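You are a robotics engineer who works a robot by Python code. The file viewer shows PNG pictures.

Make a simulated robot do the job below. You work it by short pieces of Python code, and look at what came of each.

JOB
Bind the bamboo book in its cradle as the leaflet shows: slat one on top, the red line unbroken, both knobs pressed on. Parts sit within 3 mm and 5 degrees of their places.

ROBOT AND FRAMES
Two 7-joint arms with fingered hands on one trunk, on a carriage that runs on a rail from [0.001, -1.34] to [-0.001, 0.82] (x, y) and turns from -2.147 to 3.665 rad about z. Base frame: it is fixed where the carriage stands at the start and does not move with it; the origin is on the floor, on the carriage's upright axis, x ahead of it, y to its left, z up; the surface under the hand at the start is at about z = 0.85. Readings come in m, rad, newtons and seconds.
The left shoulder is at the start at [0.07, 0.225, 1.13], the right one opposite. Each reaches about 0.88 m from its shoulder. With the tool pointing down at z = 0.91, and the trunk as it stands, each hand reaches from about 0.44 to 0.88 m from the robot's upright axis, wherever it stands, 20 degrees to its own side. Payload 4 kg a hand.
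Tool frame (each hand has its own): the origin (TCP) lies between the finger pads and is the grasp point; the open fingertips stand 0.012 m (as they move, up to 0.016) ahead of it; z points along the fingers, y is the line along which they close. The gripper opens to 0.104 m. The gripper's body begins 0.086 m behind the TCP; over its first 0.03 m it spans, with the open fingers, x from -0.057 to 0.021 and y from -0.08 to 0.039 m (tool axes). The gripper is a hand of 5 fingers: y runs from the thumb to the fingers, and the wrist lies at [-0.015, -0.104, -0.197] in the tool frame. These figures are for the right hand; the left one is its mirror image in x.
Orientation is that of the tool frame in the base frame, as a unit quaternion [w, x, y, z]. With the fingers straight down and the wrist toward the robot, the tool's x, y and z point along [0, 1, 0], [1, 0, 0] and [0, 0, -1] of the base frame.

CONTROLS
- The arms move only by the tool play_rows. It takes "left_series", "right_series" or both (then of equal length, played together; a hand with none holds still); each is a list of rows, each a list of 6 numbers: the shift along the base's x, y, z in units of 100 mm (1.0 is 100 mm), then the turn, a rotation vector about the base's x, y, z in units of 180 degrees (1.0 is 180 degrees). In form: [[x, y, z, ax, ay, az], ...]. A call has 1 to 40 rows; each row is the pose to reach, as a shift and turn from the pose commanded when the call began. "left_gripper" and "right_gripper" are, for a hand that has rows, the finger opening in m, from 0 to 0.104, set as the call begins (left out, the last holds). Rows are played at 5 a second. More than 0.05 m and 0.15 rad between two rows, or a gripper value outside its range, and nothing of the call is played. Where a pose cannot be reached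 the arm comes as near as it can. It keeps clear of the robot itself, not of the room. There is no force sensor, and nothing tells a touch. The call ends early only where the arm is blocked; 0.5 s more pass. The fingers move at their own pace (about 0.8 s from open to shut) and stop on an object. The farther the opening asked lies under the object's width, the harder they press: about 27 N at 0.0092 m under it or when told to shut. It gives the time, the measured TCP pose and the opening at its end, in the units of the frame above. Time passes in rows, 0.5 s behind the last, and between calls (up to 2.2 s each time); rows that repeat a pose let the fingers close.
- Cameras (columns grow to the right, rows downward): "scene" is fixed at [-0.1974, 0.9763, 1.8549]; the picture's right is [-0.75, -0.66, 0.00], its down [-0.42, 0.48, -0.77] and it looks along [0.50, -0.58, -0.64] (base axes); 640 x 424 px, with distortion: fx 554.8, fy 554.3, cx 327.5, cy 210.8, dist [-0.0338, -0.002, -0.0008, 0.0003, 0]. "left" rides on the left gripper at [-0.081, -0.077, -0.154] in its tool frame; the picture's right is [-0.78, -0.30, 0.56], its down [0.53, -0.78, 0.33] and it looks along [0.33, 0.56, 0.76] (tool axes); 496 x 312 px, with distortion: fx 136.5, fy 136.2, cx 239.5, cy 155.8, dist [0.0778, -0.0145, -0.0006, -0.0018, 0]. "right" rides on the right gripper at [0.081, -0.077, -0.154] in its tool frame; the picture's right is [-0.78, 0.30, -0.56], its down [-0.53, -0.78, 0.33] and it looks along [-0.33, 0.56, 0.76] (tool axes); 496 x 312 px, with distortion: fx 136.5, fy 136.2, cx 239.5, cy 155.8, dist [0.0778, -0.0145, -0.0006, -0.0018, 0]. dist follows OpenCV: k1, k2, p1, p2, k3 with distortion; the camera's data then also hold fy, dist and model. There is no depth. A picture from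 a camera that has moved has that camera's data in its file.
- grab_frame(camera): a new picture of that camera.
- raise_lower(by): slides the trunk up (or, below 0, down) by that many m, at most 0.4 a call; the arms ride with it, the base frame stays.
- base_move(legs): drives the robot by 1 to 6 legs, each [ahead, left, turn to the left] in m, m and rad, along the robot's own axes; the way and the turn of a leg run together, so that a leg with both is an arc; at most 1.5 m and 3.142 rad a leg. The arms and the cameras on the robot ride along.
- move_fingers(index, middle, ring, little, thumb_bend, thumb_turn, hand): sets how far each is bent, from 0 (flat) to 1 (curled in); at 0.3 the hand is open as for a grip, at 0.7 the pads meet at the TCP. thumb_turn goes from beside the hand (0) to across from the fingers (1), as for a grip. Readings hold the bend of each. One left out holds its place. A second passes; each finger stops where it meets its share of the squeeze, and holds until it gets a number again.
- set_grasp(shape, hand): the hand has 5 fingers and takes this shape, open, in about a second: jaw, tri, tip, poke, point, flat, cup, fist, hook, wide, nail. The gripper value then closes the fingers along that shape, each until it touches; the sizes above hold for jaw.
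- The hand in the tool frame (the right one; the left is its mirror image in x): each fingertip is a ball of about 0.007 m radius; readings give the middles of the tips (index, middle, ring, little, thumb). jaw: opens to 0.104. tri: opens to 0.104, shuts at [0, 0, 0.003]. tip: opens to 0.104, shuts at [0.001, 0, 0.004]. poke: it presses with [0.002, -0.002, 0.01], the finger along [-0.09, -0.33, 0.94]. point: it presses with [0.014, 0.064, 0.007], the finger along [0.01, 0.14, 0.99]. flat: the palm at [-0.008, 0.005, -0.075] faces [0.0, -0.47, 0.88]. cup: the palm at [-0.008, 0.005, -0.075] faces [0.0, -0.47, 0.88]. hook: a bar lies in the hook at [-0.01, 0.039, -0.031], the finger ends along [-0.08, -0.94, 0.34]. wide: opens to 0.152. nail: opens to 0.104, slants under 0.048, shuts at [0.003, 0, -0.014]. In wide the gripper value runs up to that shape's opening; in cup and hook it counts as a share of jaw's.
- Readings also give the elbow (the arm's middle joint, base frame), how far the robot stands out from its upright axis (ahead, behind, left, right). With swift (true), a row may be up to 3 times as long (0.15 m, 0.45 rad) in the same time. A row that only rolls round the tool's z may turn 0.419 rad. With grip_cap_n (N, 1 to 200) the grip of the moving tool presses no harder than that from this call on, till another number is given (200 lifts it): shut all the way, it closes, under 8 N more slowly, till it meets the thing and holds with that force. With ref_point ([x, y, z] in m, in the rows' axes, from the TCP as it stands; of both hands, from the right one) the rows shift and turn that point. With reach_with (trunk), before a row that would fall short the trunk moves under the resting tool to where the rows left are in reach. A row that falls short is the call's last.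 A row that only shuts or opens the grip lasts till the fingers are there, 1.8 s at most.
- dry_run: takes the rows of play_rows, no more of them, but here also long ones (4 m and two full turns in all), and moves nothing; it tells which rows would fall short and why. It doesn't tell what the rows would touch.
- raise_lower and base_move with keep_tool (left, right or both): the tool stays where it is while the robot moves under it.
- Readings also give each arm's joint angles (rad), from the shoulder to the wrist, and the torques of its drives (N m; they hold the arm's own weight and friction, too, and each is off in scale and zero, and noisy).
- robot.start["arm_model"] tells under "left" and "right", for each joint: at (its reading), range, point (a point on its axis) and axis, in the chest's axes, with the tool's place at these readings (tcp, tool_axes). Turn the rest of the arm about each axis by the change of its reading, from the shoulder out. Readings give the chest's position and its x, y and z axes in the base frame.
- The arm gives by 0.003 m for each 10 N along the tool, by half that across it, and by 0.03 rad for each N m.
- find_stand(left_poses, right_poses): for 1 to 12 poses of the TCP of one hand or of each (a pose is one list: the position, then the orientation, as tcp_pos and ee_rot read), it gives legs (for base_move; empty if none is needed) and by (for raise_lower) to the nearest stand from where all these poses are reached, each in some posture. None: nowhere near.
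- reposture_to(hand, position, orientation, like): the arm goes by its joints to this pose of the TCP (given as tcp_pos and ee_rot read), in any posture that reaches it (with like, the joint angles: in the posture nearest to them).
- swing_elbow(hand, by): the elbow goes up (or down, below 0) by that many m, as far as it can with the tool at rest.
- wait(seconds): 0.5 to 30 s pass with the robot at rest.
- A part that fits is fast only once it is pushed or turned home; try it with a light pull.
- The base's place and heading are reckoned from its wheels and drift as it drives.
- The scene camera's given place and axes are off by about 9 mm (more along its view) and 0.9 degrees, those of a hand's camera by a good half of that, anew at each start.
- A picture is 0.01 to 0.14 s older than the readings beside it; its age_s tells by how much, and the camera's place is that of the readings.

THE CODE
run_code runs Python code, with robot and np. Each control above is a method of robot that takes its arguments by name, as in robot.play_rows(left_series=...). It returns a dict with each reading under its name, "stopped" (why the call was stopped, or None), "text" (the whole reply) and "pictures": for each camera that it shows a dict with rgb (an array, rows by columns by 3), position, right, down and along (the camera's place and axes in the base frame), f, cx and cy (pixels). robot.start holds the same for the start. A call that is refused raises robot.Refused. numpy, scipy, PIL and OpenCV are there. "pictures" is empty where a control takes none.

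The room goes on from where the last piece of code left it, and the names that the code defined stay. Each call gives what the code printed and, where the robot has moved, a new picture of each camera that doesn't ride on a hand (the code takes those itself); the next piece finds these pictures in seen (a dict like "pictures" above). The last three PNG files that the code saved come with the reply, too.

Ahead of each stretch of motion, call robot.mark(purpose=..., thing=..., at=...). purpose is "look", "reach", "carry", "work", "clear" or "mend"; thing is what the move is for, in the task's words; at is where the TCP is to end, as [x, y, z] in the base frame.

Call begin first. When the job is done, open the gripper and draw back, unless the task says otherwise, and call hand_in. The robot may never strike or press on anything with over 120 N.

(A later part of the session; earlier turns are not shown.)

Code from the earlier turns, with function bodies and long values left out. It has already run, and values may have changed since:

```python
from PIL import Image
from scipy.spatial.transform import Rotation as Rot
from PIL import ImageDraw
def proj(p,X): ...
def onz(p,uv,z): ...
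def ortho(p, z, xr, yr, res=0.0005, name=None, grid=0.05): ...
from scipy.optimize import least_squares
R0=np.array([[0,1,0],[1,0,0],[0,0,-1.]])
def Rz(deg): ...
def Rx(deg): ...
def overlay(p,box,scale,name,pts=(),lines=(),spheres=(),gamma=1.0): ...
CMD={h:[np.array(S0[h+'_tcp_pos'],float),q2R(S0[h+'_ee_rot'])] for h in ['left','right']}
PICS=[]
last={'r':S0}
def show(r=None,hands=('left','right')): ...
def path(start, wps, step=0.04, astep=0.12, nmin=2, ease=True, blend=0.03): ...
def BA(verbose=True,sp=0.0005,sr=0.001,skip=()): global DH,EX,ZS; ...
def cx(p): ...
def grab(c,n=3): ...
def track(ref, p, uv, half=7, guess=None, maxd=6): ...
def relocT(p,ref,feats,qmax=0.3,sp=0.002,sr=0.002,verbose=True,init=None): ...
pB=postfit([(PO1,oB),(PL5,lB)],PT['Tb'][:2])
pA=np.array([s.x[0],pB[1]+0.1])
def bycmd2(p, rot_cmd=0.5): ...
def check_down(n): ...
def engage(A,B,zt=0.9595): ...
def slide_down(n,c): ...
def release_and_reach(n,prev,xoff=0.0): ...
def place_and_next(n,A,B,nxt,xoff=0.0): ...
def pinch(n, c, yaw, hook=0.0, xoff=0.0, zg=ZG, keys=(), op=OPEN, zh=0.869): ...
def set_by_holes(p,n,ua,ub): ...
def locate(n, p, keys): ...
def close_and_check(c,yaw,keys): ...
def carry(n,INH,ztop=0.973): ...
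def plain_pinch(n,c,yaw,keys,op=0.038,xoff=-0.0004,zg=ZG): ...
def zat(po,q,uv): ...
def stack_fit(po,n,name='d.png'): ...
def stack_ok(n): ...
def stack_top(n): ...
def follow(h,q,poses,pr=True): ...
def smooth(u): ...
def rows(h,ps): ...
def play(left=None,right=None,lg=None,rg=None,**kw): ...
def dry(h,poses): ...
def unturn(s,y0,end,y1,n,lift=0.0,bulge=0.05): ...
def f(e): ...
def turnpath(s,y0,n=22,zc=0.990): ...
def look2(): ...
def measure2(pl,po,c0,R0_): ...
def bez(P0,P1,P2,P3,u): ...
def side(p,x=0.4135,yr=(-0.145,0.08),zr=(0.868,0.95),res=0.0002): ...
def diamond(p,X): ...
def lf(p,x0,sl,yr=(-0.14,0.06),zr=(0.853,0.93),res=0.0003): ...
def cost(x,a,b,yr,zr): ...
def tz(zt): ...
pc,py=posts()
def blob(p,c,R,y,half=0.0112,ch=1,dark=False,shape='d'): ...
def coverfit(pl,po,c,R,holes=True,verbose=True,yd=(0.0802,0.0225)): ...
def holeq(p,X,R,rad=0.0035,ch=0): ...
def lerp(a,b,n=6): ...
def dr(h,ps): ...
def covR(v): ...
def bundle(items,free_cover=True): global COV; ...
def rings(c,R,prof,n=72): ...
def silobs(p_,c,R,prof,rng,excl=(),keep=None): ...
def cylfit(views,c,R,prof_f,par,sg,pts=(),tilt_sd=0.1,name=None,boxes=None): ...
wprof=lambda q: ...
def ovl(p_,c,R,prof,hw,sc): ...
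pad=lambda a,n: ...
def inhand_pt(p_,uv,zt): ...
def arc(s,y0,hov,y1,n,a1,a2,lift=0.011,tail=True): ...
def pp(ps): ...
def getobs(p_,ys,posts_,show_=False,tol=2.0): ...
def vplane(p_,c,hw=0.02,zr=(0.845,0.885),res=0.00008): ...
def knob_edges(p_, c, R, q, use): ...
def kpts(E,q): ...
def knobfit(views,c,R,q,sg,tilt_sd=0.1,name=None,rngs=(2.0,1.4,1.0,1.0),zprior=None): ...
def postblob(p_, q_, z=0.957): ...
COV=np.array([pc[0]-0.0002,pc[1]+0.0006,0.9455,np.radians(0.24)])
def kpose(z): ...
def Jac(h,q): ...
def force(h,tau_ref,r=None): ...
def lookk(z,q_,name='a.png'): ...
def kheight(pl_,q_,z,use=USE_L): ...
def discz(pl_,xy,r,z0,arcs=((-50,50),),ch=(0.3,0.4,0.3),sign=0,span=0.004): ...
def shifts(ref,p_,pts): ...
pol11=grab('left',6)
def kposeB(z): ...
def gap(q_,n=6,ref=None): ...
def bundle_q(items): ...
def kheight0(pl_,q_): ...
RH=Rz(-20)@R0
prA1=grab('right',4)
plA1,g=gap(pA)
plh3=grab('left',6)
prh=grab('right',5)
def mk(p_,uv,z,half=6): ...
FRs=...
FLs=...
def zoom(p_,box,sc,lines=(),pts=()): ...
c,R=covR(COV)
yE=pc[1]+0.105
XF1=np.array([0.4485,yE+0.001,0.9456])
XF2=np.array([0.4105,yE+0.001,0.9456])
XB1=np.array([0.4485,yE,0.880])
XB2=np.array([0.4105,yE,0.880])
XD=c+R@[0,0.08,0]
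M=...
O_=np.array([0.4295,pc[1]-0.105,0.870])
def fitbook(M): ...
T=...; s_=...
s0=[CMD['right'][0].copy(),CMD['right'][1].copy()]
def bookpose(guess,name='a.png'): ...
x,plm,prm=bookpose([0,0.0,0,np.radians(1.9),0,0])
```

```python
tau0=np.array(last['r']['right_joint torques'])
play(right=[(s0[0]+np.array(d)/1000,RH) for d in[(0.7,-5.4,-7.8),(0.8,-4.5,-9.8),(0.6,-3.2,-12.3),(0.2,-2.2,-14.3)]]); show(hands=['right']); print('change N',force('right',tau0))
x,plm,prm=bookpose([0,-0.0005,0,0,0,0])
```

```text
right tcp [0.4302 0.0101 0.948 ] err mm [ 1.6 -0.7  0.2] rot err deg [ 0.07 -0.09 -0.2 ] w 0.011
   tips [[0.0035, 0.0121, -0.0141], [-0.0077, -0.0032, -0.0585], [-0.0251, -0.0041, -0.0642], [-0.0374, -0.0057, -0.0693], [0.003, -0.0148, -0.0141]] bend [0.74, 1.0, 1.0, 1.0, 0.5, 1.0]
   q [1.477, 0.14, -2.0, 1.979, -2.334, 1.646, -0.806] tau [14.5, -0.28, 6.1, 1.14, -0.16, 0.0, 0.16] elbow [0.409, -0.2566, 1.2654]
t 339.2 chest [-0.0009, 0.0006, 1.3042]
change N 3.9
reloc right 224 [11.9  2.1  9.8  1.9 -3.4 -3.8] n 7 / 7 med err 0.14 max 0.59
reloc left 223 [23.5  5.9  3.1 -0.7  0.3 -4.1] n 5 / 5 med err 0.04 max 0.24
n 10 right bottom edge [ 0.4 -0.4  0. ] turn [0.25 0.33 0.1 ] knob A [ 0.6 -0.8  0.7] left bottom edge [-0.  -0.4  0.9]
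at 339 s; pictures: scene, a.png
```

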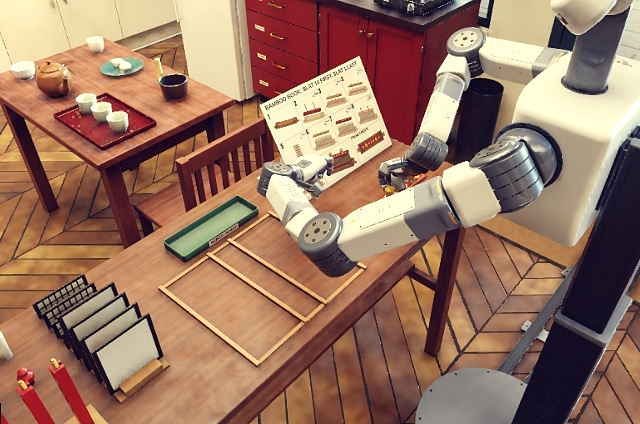

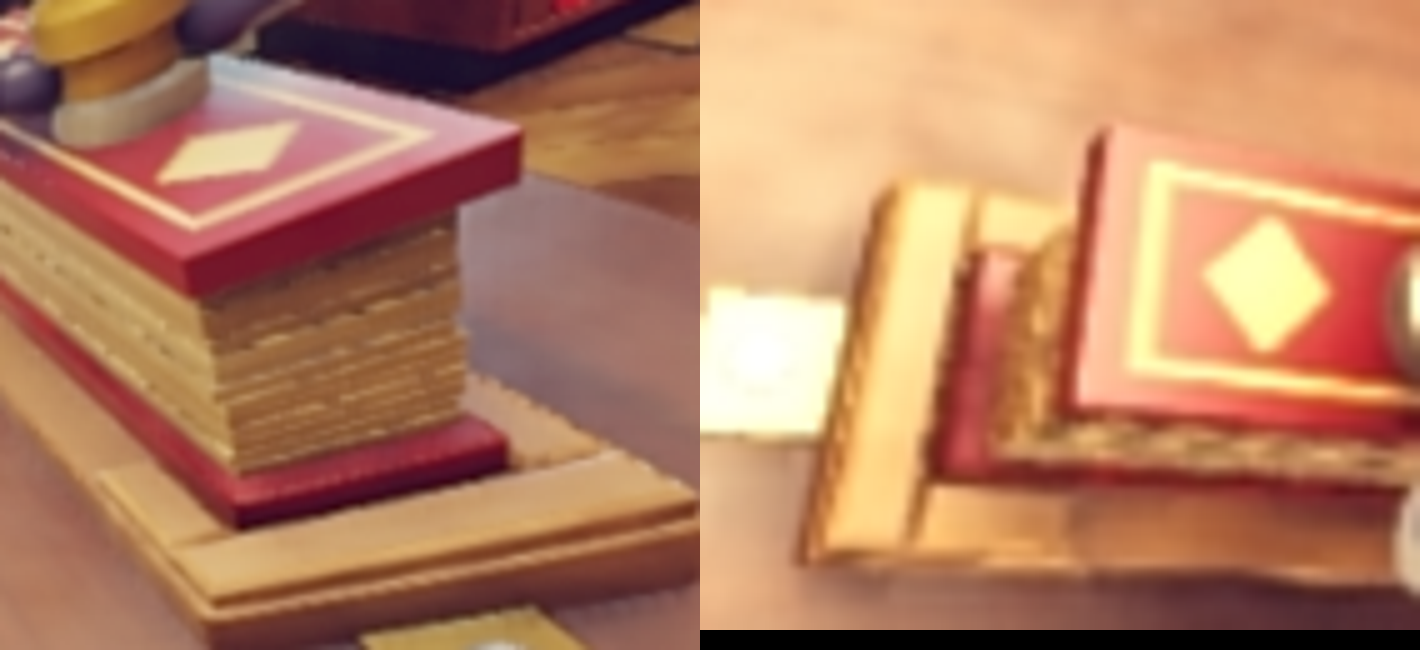

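```python
s=CMD['right']
robot.mark(purpose='clear',thing='first knob and the finished book',at=[0.47,-0.30,1.04])
play(right=[(s[0]-[0,0,0.001],RH)]*2,rg=0.044); show(hands=['right'])
x,plf,prf=bookpose([0,-0.0005,0,0,0,0])
plg,g=gap(pA); print('knob A rim, foot, cover',g); plg,g=gap(pB); print('knob B',g)
```

```text
right tcp [0.4285 0.0102 0.9475] err mm [-0.1 -0.6  0.7] rot err deg [ 0.16 -0.03 -0.2 ] w 0.0416
   tips [[0.0016, 0.0288, -0.0146], [-0.0077, -0.0043, -0.0562], [-0.025, -0.0049, -0.0617], [-0.0369, -0.0064, -0.0666], [0.0016, -0.0289, -0.0149]] bend [0.64, 0.98, 1.0, 1.0, 0.42, 1.0]
   q [1.475, 0.141, -2.002, 1.977, -2.335, 1.642, -0.808] tau [14.55, 0.05, 6.07, 0.82, -0.13, -0.41, 0.1] elbow [0.4062, -0.2547, 1.2626]
t 340.1 chest [-0.0007, 0.0006, 1.3042]
reloc right 226 [ 6.6 12.2  5.5  3.7 -3.5 -5.4] n 5 / 7 med err 0.1 max 0.34
reloc left 225 [23.7  7.2  1.9 -0.5  0.  -4. ] n 5 / 5 med err 0.03 max 0.28
n 9 right bottom edge [-0.5 -1.6 -0.2] turn [ 0.14  0.05 -0.09] knob A [-0.2 -1.8  0.2] left bottom edge [-0.2 -1.6  0.3]
knob A rim, foot, cover (np.float64(0.9755), np.float64(0.9552), np.float64(0.9469))
knob B (np.float64(0.9785), np.float64(0.9577), np.float64(0.9464))
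at 340 s; pictures: scene, a.png
```

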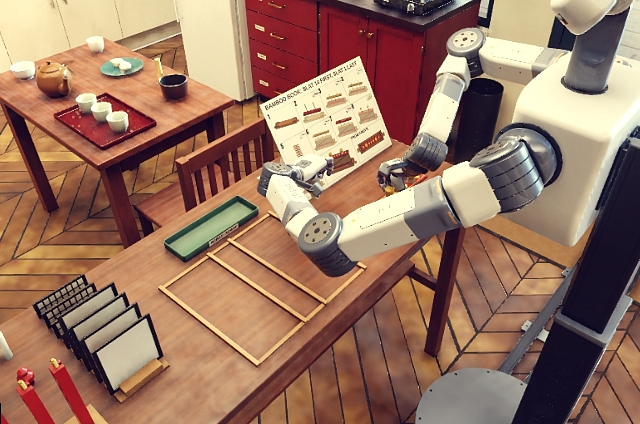

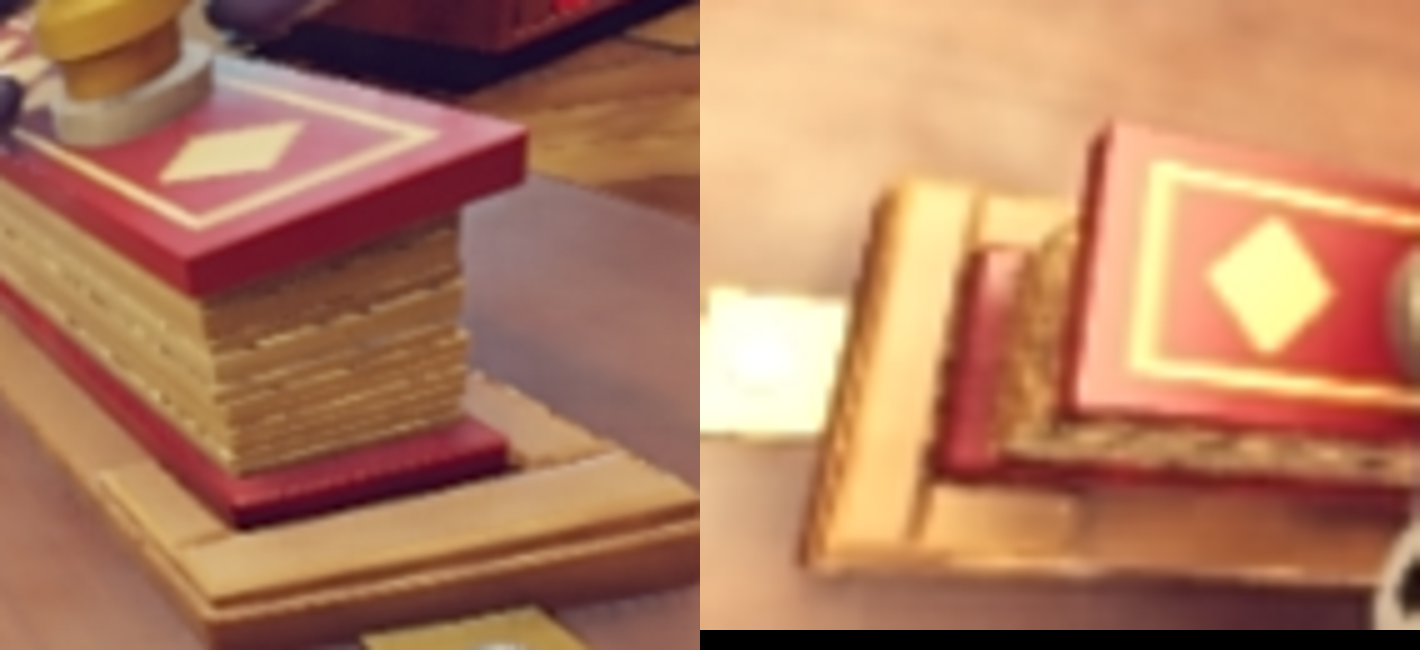

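```python
s=CMD['right']; endR=(np.array([0.45,-0.27,1.05]),Rz(-40)@R0)
ps=[(s[0]+[0,0,0.012],RH),(s[0]+[0,0,0.032],RH)]; ps+=path(ps[-1],[(s[0]+[0.002,-0.02,0.07],RH),endR],step=0.04,blend=0.02)
r=dry('right',ps)
if 'every row' in r['text']:
    robot.mark(purpose='clear',thing='the finished book',at=endR[0].round(3).tolist())
    play(right=ps,rg=0.046); show(hands=['right'])
    plz,gA=gap(pA,8); plz,gB=gap(pB,8); print('knob A rim, foot, cover',gA,'knob B',gB)
    print(shifts(pol11,plz,{'stud':[0.4292,0.097,0.8555],'cradle corner':[0.4635,-0.15,0.872],'cover far corner':[0.4485,-0.1385,0.943],'diamond':[0.4296,-0.055,0.9456],'cover corner':[0.4485,0.072,0.942],'back cover corner':[0.4485,0.071,0.878]}))
    prz=grab('right',5); bycmd2(prz)
    overlay(cx(plz),(295,40,496,230),6,'a.png',gamma=0.85)
    Image.fromarray(prz['rgb']).resize((992,624),Image.BICUBIC).save('b.png')
```

```text
every row is in reach
right fingertips at the last pose, as now bent (base frame): [[0.474, -0.288, 1.063], [0.443, -0.274, 1.104], [0.432, -0.286, 1.111], [0.422, -0.294, 1.116], [0.43, -0.251, 1.063]]
right tcp [ 0.451  -0.2709  1.0488] err mm [ 1.  -0.9 -1.2] rot err deg [-0.06 -0.15  0.05] w 0.0473
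   tips [[0.0009, 0.0307, -0.0137], [-0.0093, -0.0041, -0.0473], [-0.0245, -0.0068, -0.0553], [-0.0362, -0.0081, -0.0616], [0.0006, -0.031, -0.0137]] bend [0.6, 0.93, 0.95, 0.96, 0.39, 1.0]
   q [1.763, 1.03, -2.012, 2.334, -2.274, 1.597, -1.072] tau [11.92, -1.49, 6.72, 0.91, -0.52, -0.19, 0.16] elbow [0.2599, -0.5076, 1.3314]
t 343.0 chest [-0.001, 0.0017, 1.3037]
knob A rim, foot, cover (np.float64(0.9754), np.float64(0.9551), np.float64(0.9461)) knob B (np.float64(0.9759), np.float64(0.9558), np.float64(0.9468))
{'stud': ([-0.11, -0.28], 0.15), 'cradle corner': ([0.28, 0.14], 0.13), 'cover far corner': ([-1.51, -4.51], 0.4), 'diamond': ([0.02, -0.19], 0.05), 'cover corner': ([-0.83, -0.49], 0.07), 'back cover corner': ([-0.02, -0.74], 0.17)}
at 343 s; pictures: scene, a.png, b.png
```

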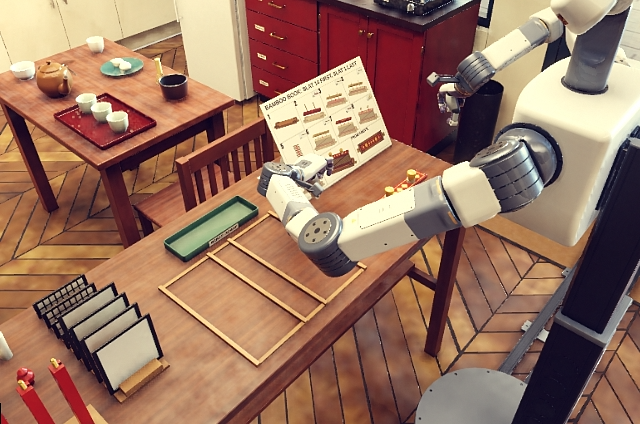

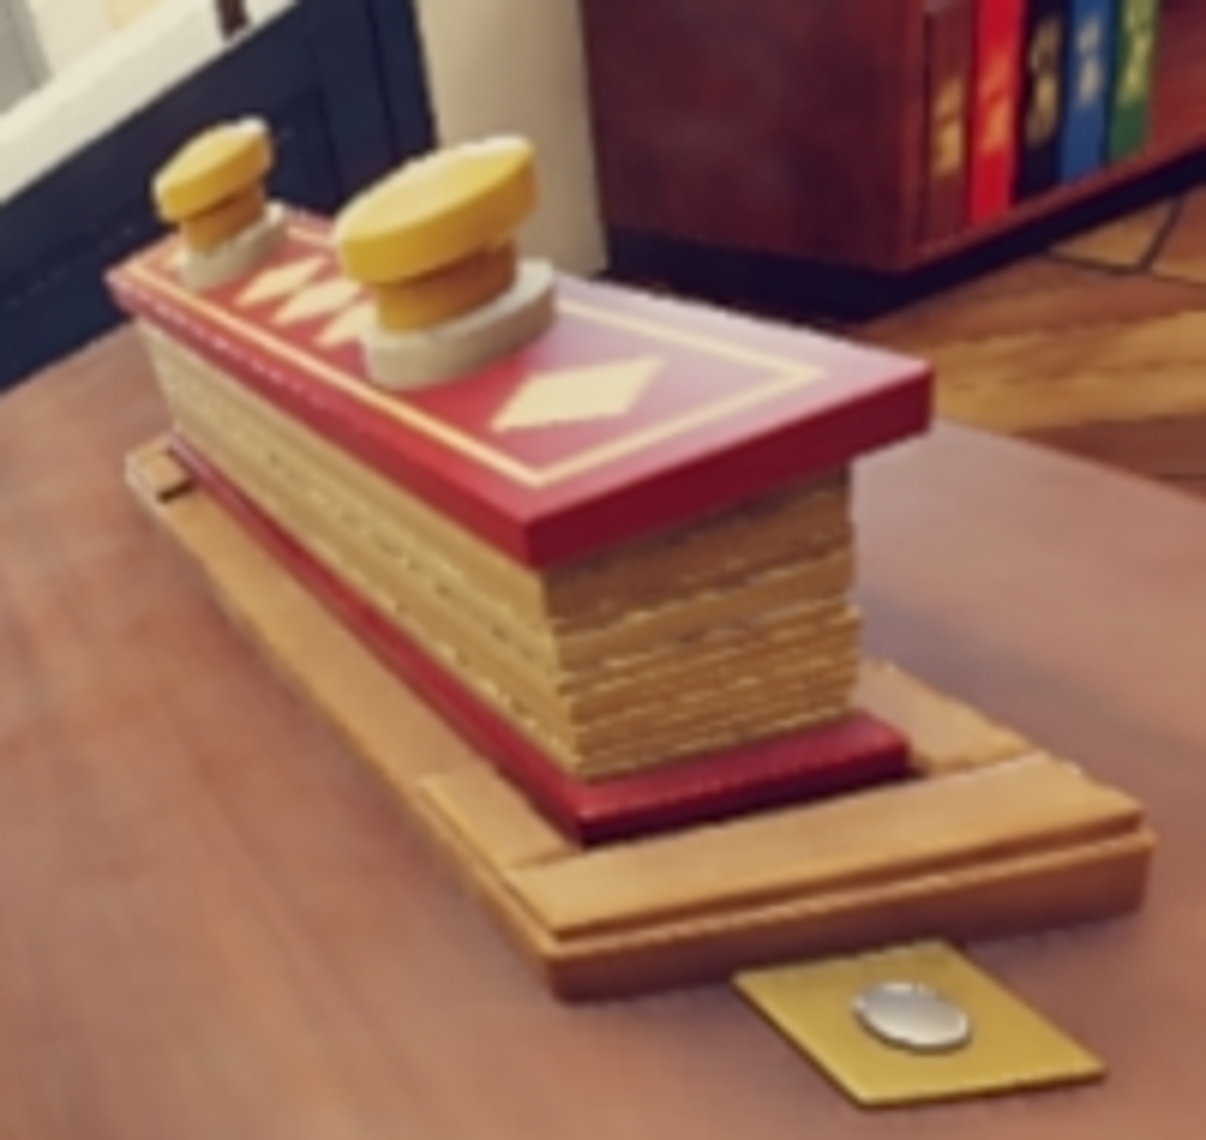

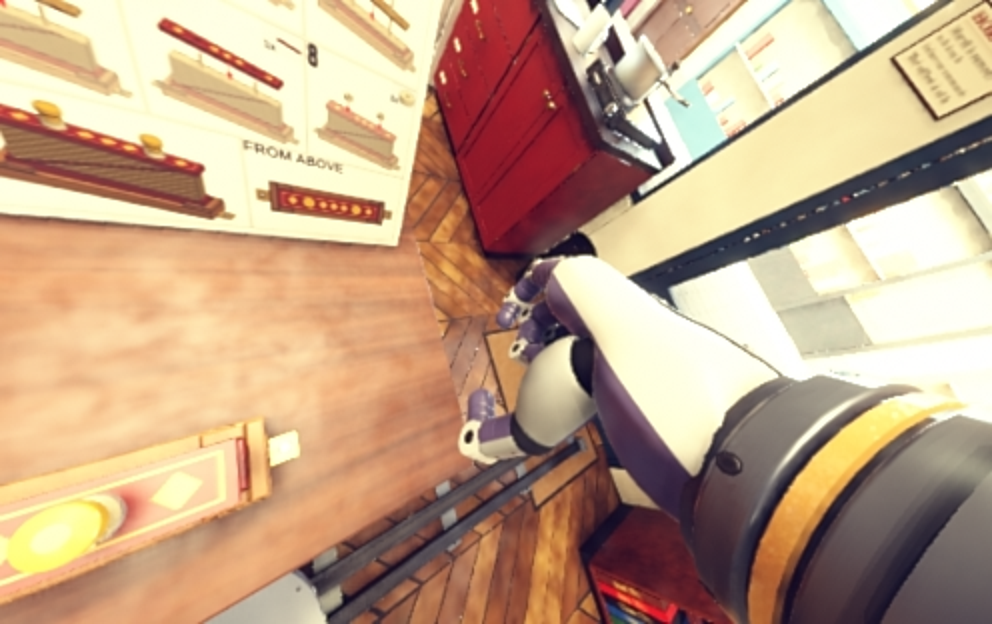

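```python
s=CMD['left']; endL=(np.array([0.47,0.36,1.04]),Rx(-20)@Rz(-70)@R0)
ps=path(s,[(s[0]+[-0.02,0.08,0.04],s[1]),endL],step=0.04,blend=0.03)
r=dry('left',ps)
if 'every row' in r['text']:
    robot.mark(purpose='clear',thing='the finished book',at=endL[0].round(3).tolist())
    play(left=ps,lg=0.046); show()
pls=grab('left',8); bycmd2(pls); psc=grab('scene',10)
a=ortho(cx(prz),0.8745,(0.385,0.475),(-0.18,-0.09),0.00015,'a.png',0.005)
overlay(cx(psc),(355,150,455,250),10,'b.png')
Image.fromarray(np.vstack([side(psc,x=0.4135,yr=(-0.15,0.085),zr=(0.86,0.985)),side(pls,x=0.4135,yr=(-0.15,0.085),zr=(0.86,0.985))])).save('c.png')
```

```text
every row is in reach
left fingertips at the last pose, as now bent (base frame): [[0.478, 0.342, 1.061], [0.478, 0.383, 1.081], [0.492, 0.394, 1.087], [0.502, 0.401, 1.09], [0.461, 0.388, 1.045]]
left tcp [0.4718 0.3617 1.0395] err mm [ 1.8  1.7 -0.5] rot err deg [-0.11 -0.06 -0.11] w 0.0456
   tips [[-0.0013, 0.0302, -0.0136], [0.0089, -0.0041, -0.0464], [0.0239, -0.0075, -0.0555], [0.0363, -0.0092, -0.061], [-0.0009, -0.0314, -0.0149]] bend [0.61, 0.93, 0.95, 0.96, 0.4, 1.0]
   q [0.731, 1.365, -0.92, 1.555, 2.421, -1.14, -1.358] tau [9.51, 10.02, 7.88, 0.89, 0.89, -0.15, 0.03] elbow [0.1366, 0.5536, 1.2465]
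right tcp [ 0.4506 -0.2705  1.0488] err mm [ 0.6 -0.5 -1.2] rot err deg [-0.06 -0.15  0.05] w 0.0473
   tips [[0.0009, 0.0307, -0.0137], [-0.0093, -0.0041, -0.0473], [-0.0245, -0.0068, -0.0553], [-0.0362, -0.0081, -0.0616], [0.0006, -0.031, -0.0137]] bend [0.6, 0.93, 0.95, 0.96, 0.39, 1.0]
   q [1.761, 1.028, -2.014, 2.334, -2.276, 1.599, -1.068] tau [13.04, -2.04, 6.99, 1.24, -0.41, -0.01, 0.16] elbow [0.2599, -0.5076, 1.3314]
t 345.3 chest [-0.0011, 0.0018, 1.3041]
at 345 s; pictures: scene, a.png, b.png, c.png
```

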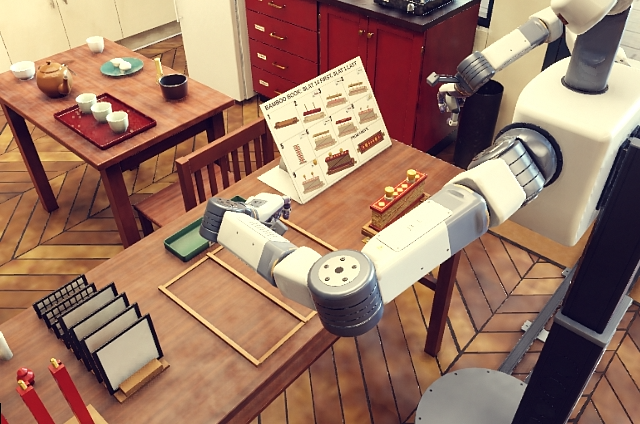

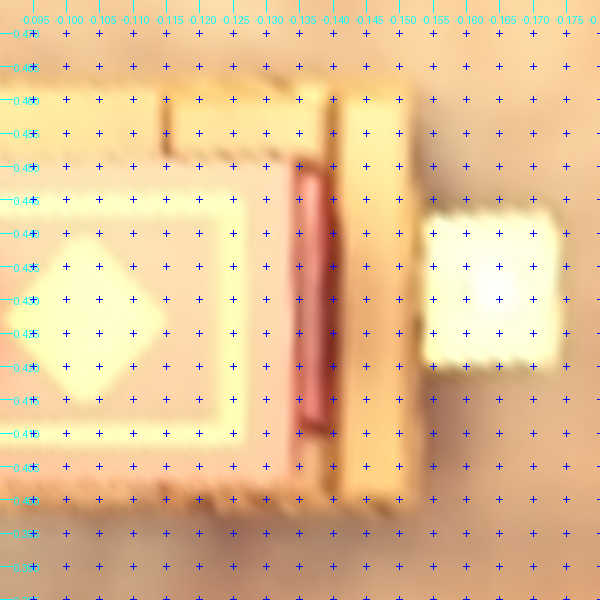

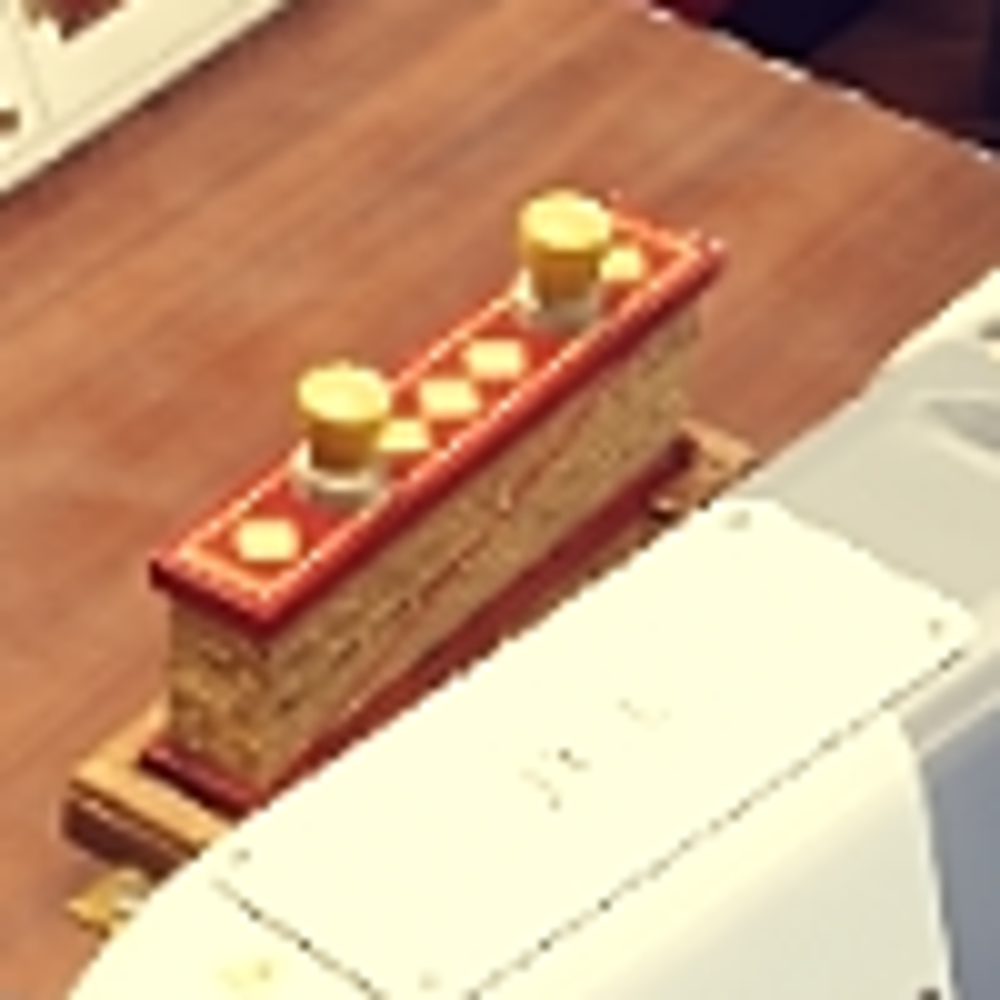

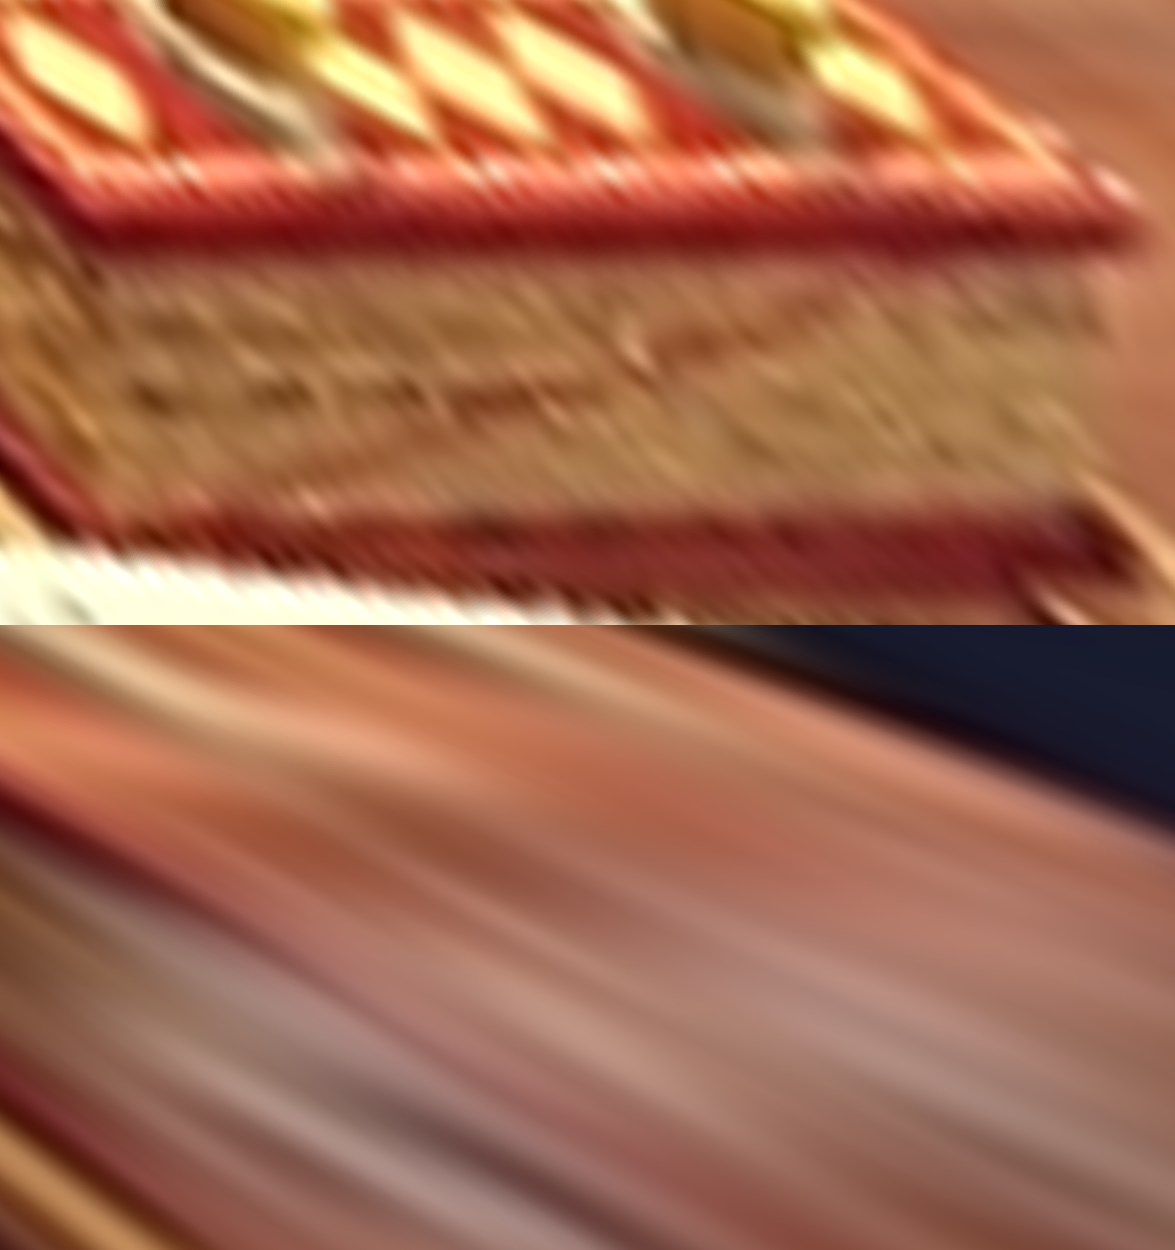

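Request:
hand_in()

```text
Handed in.
```

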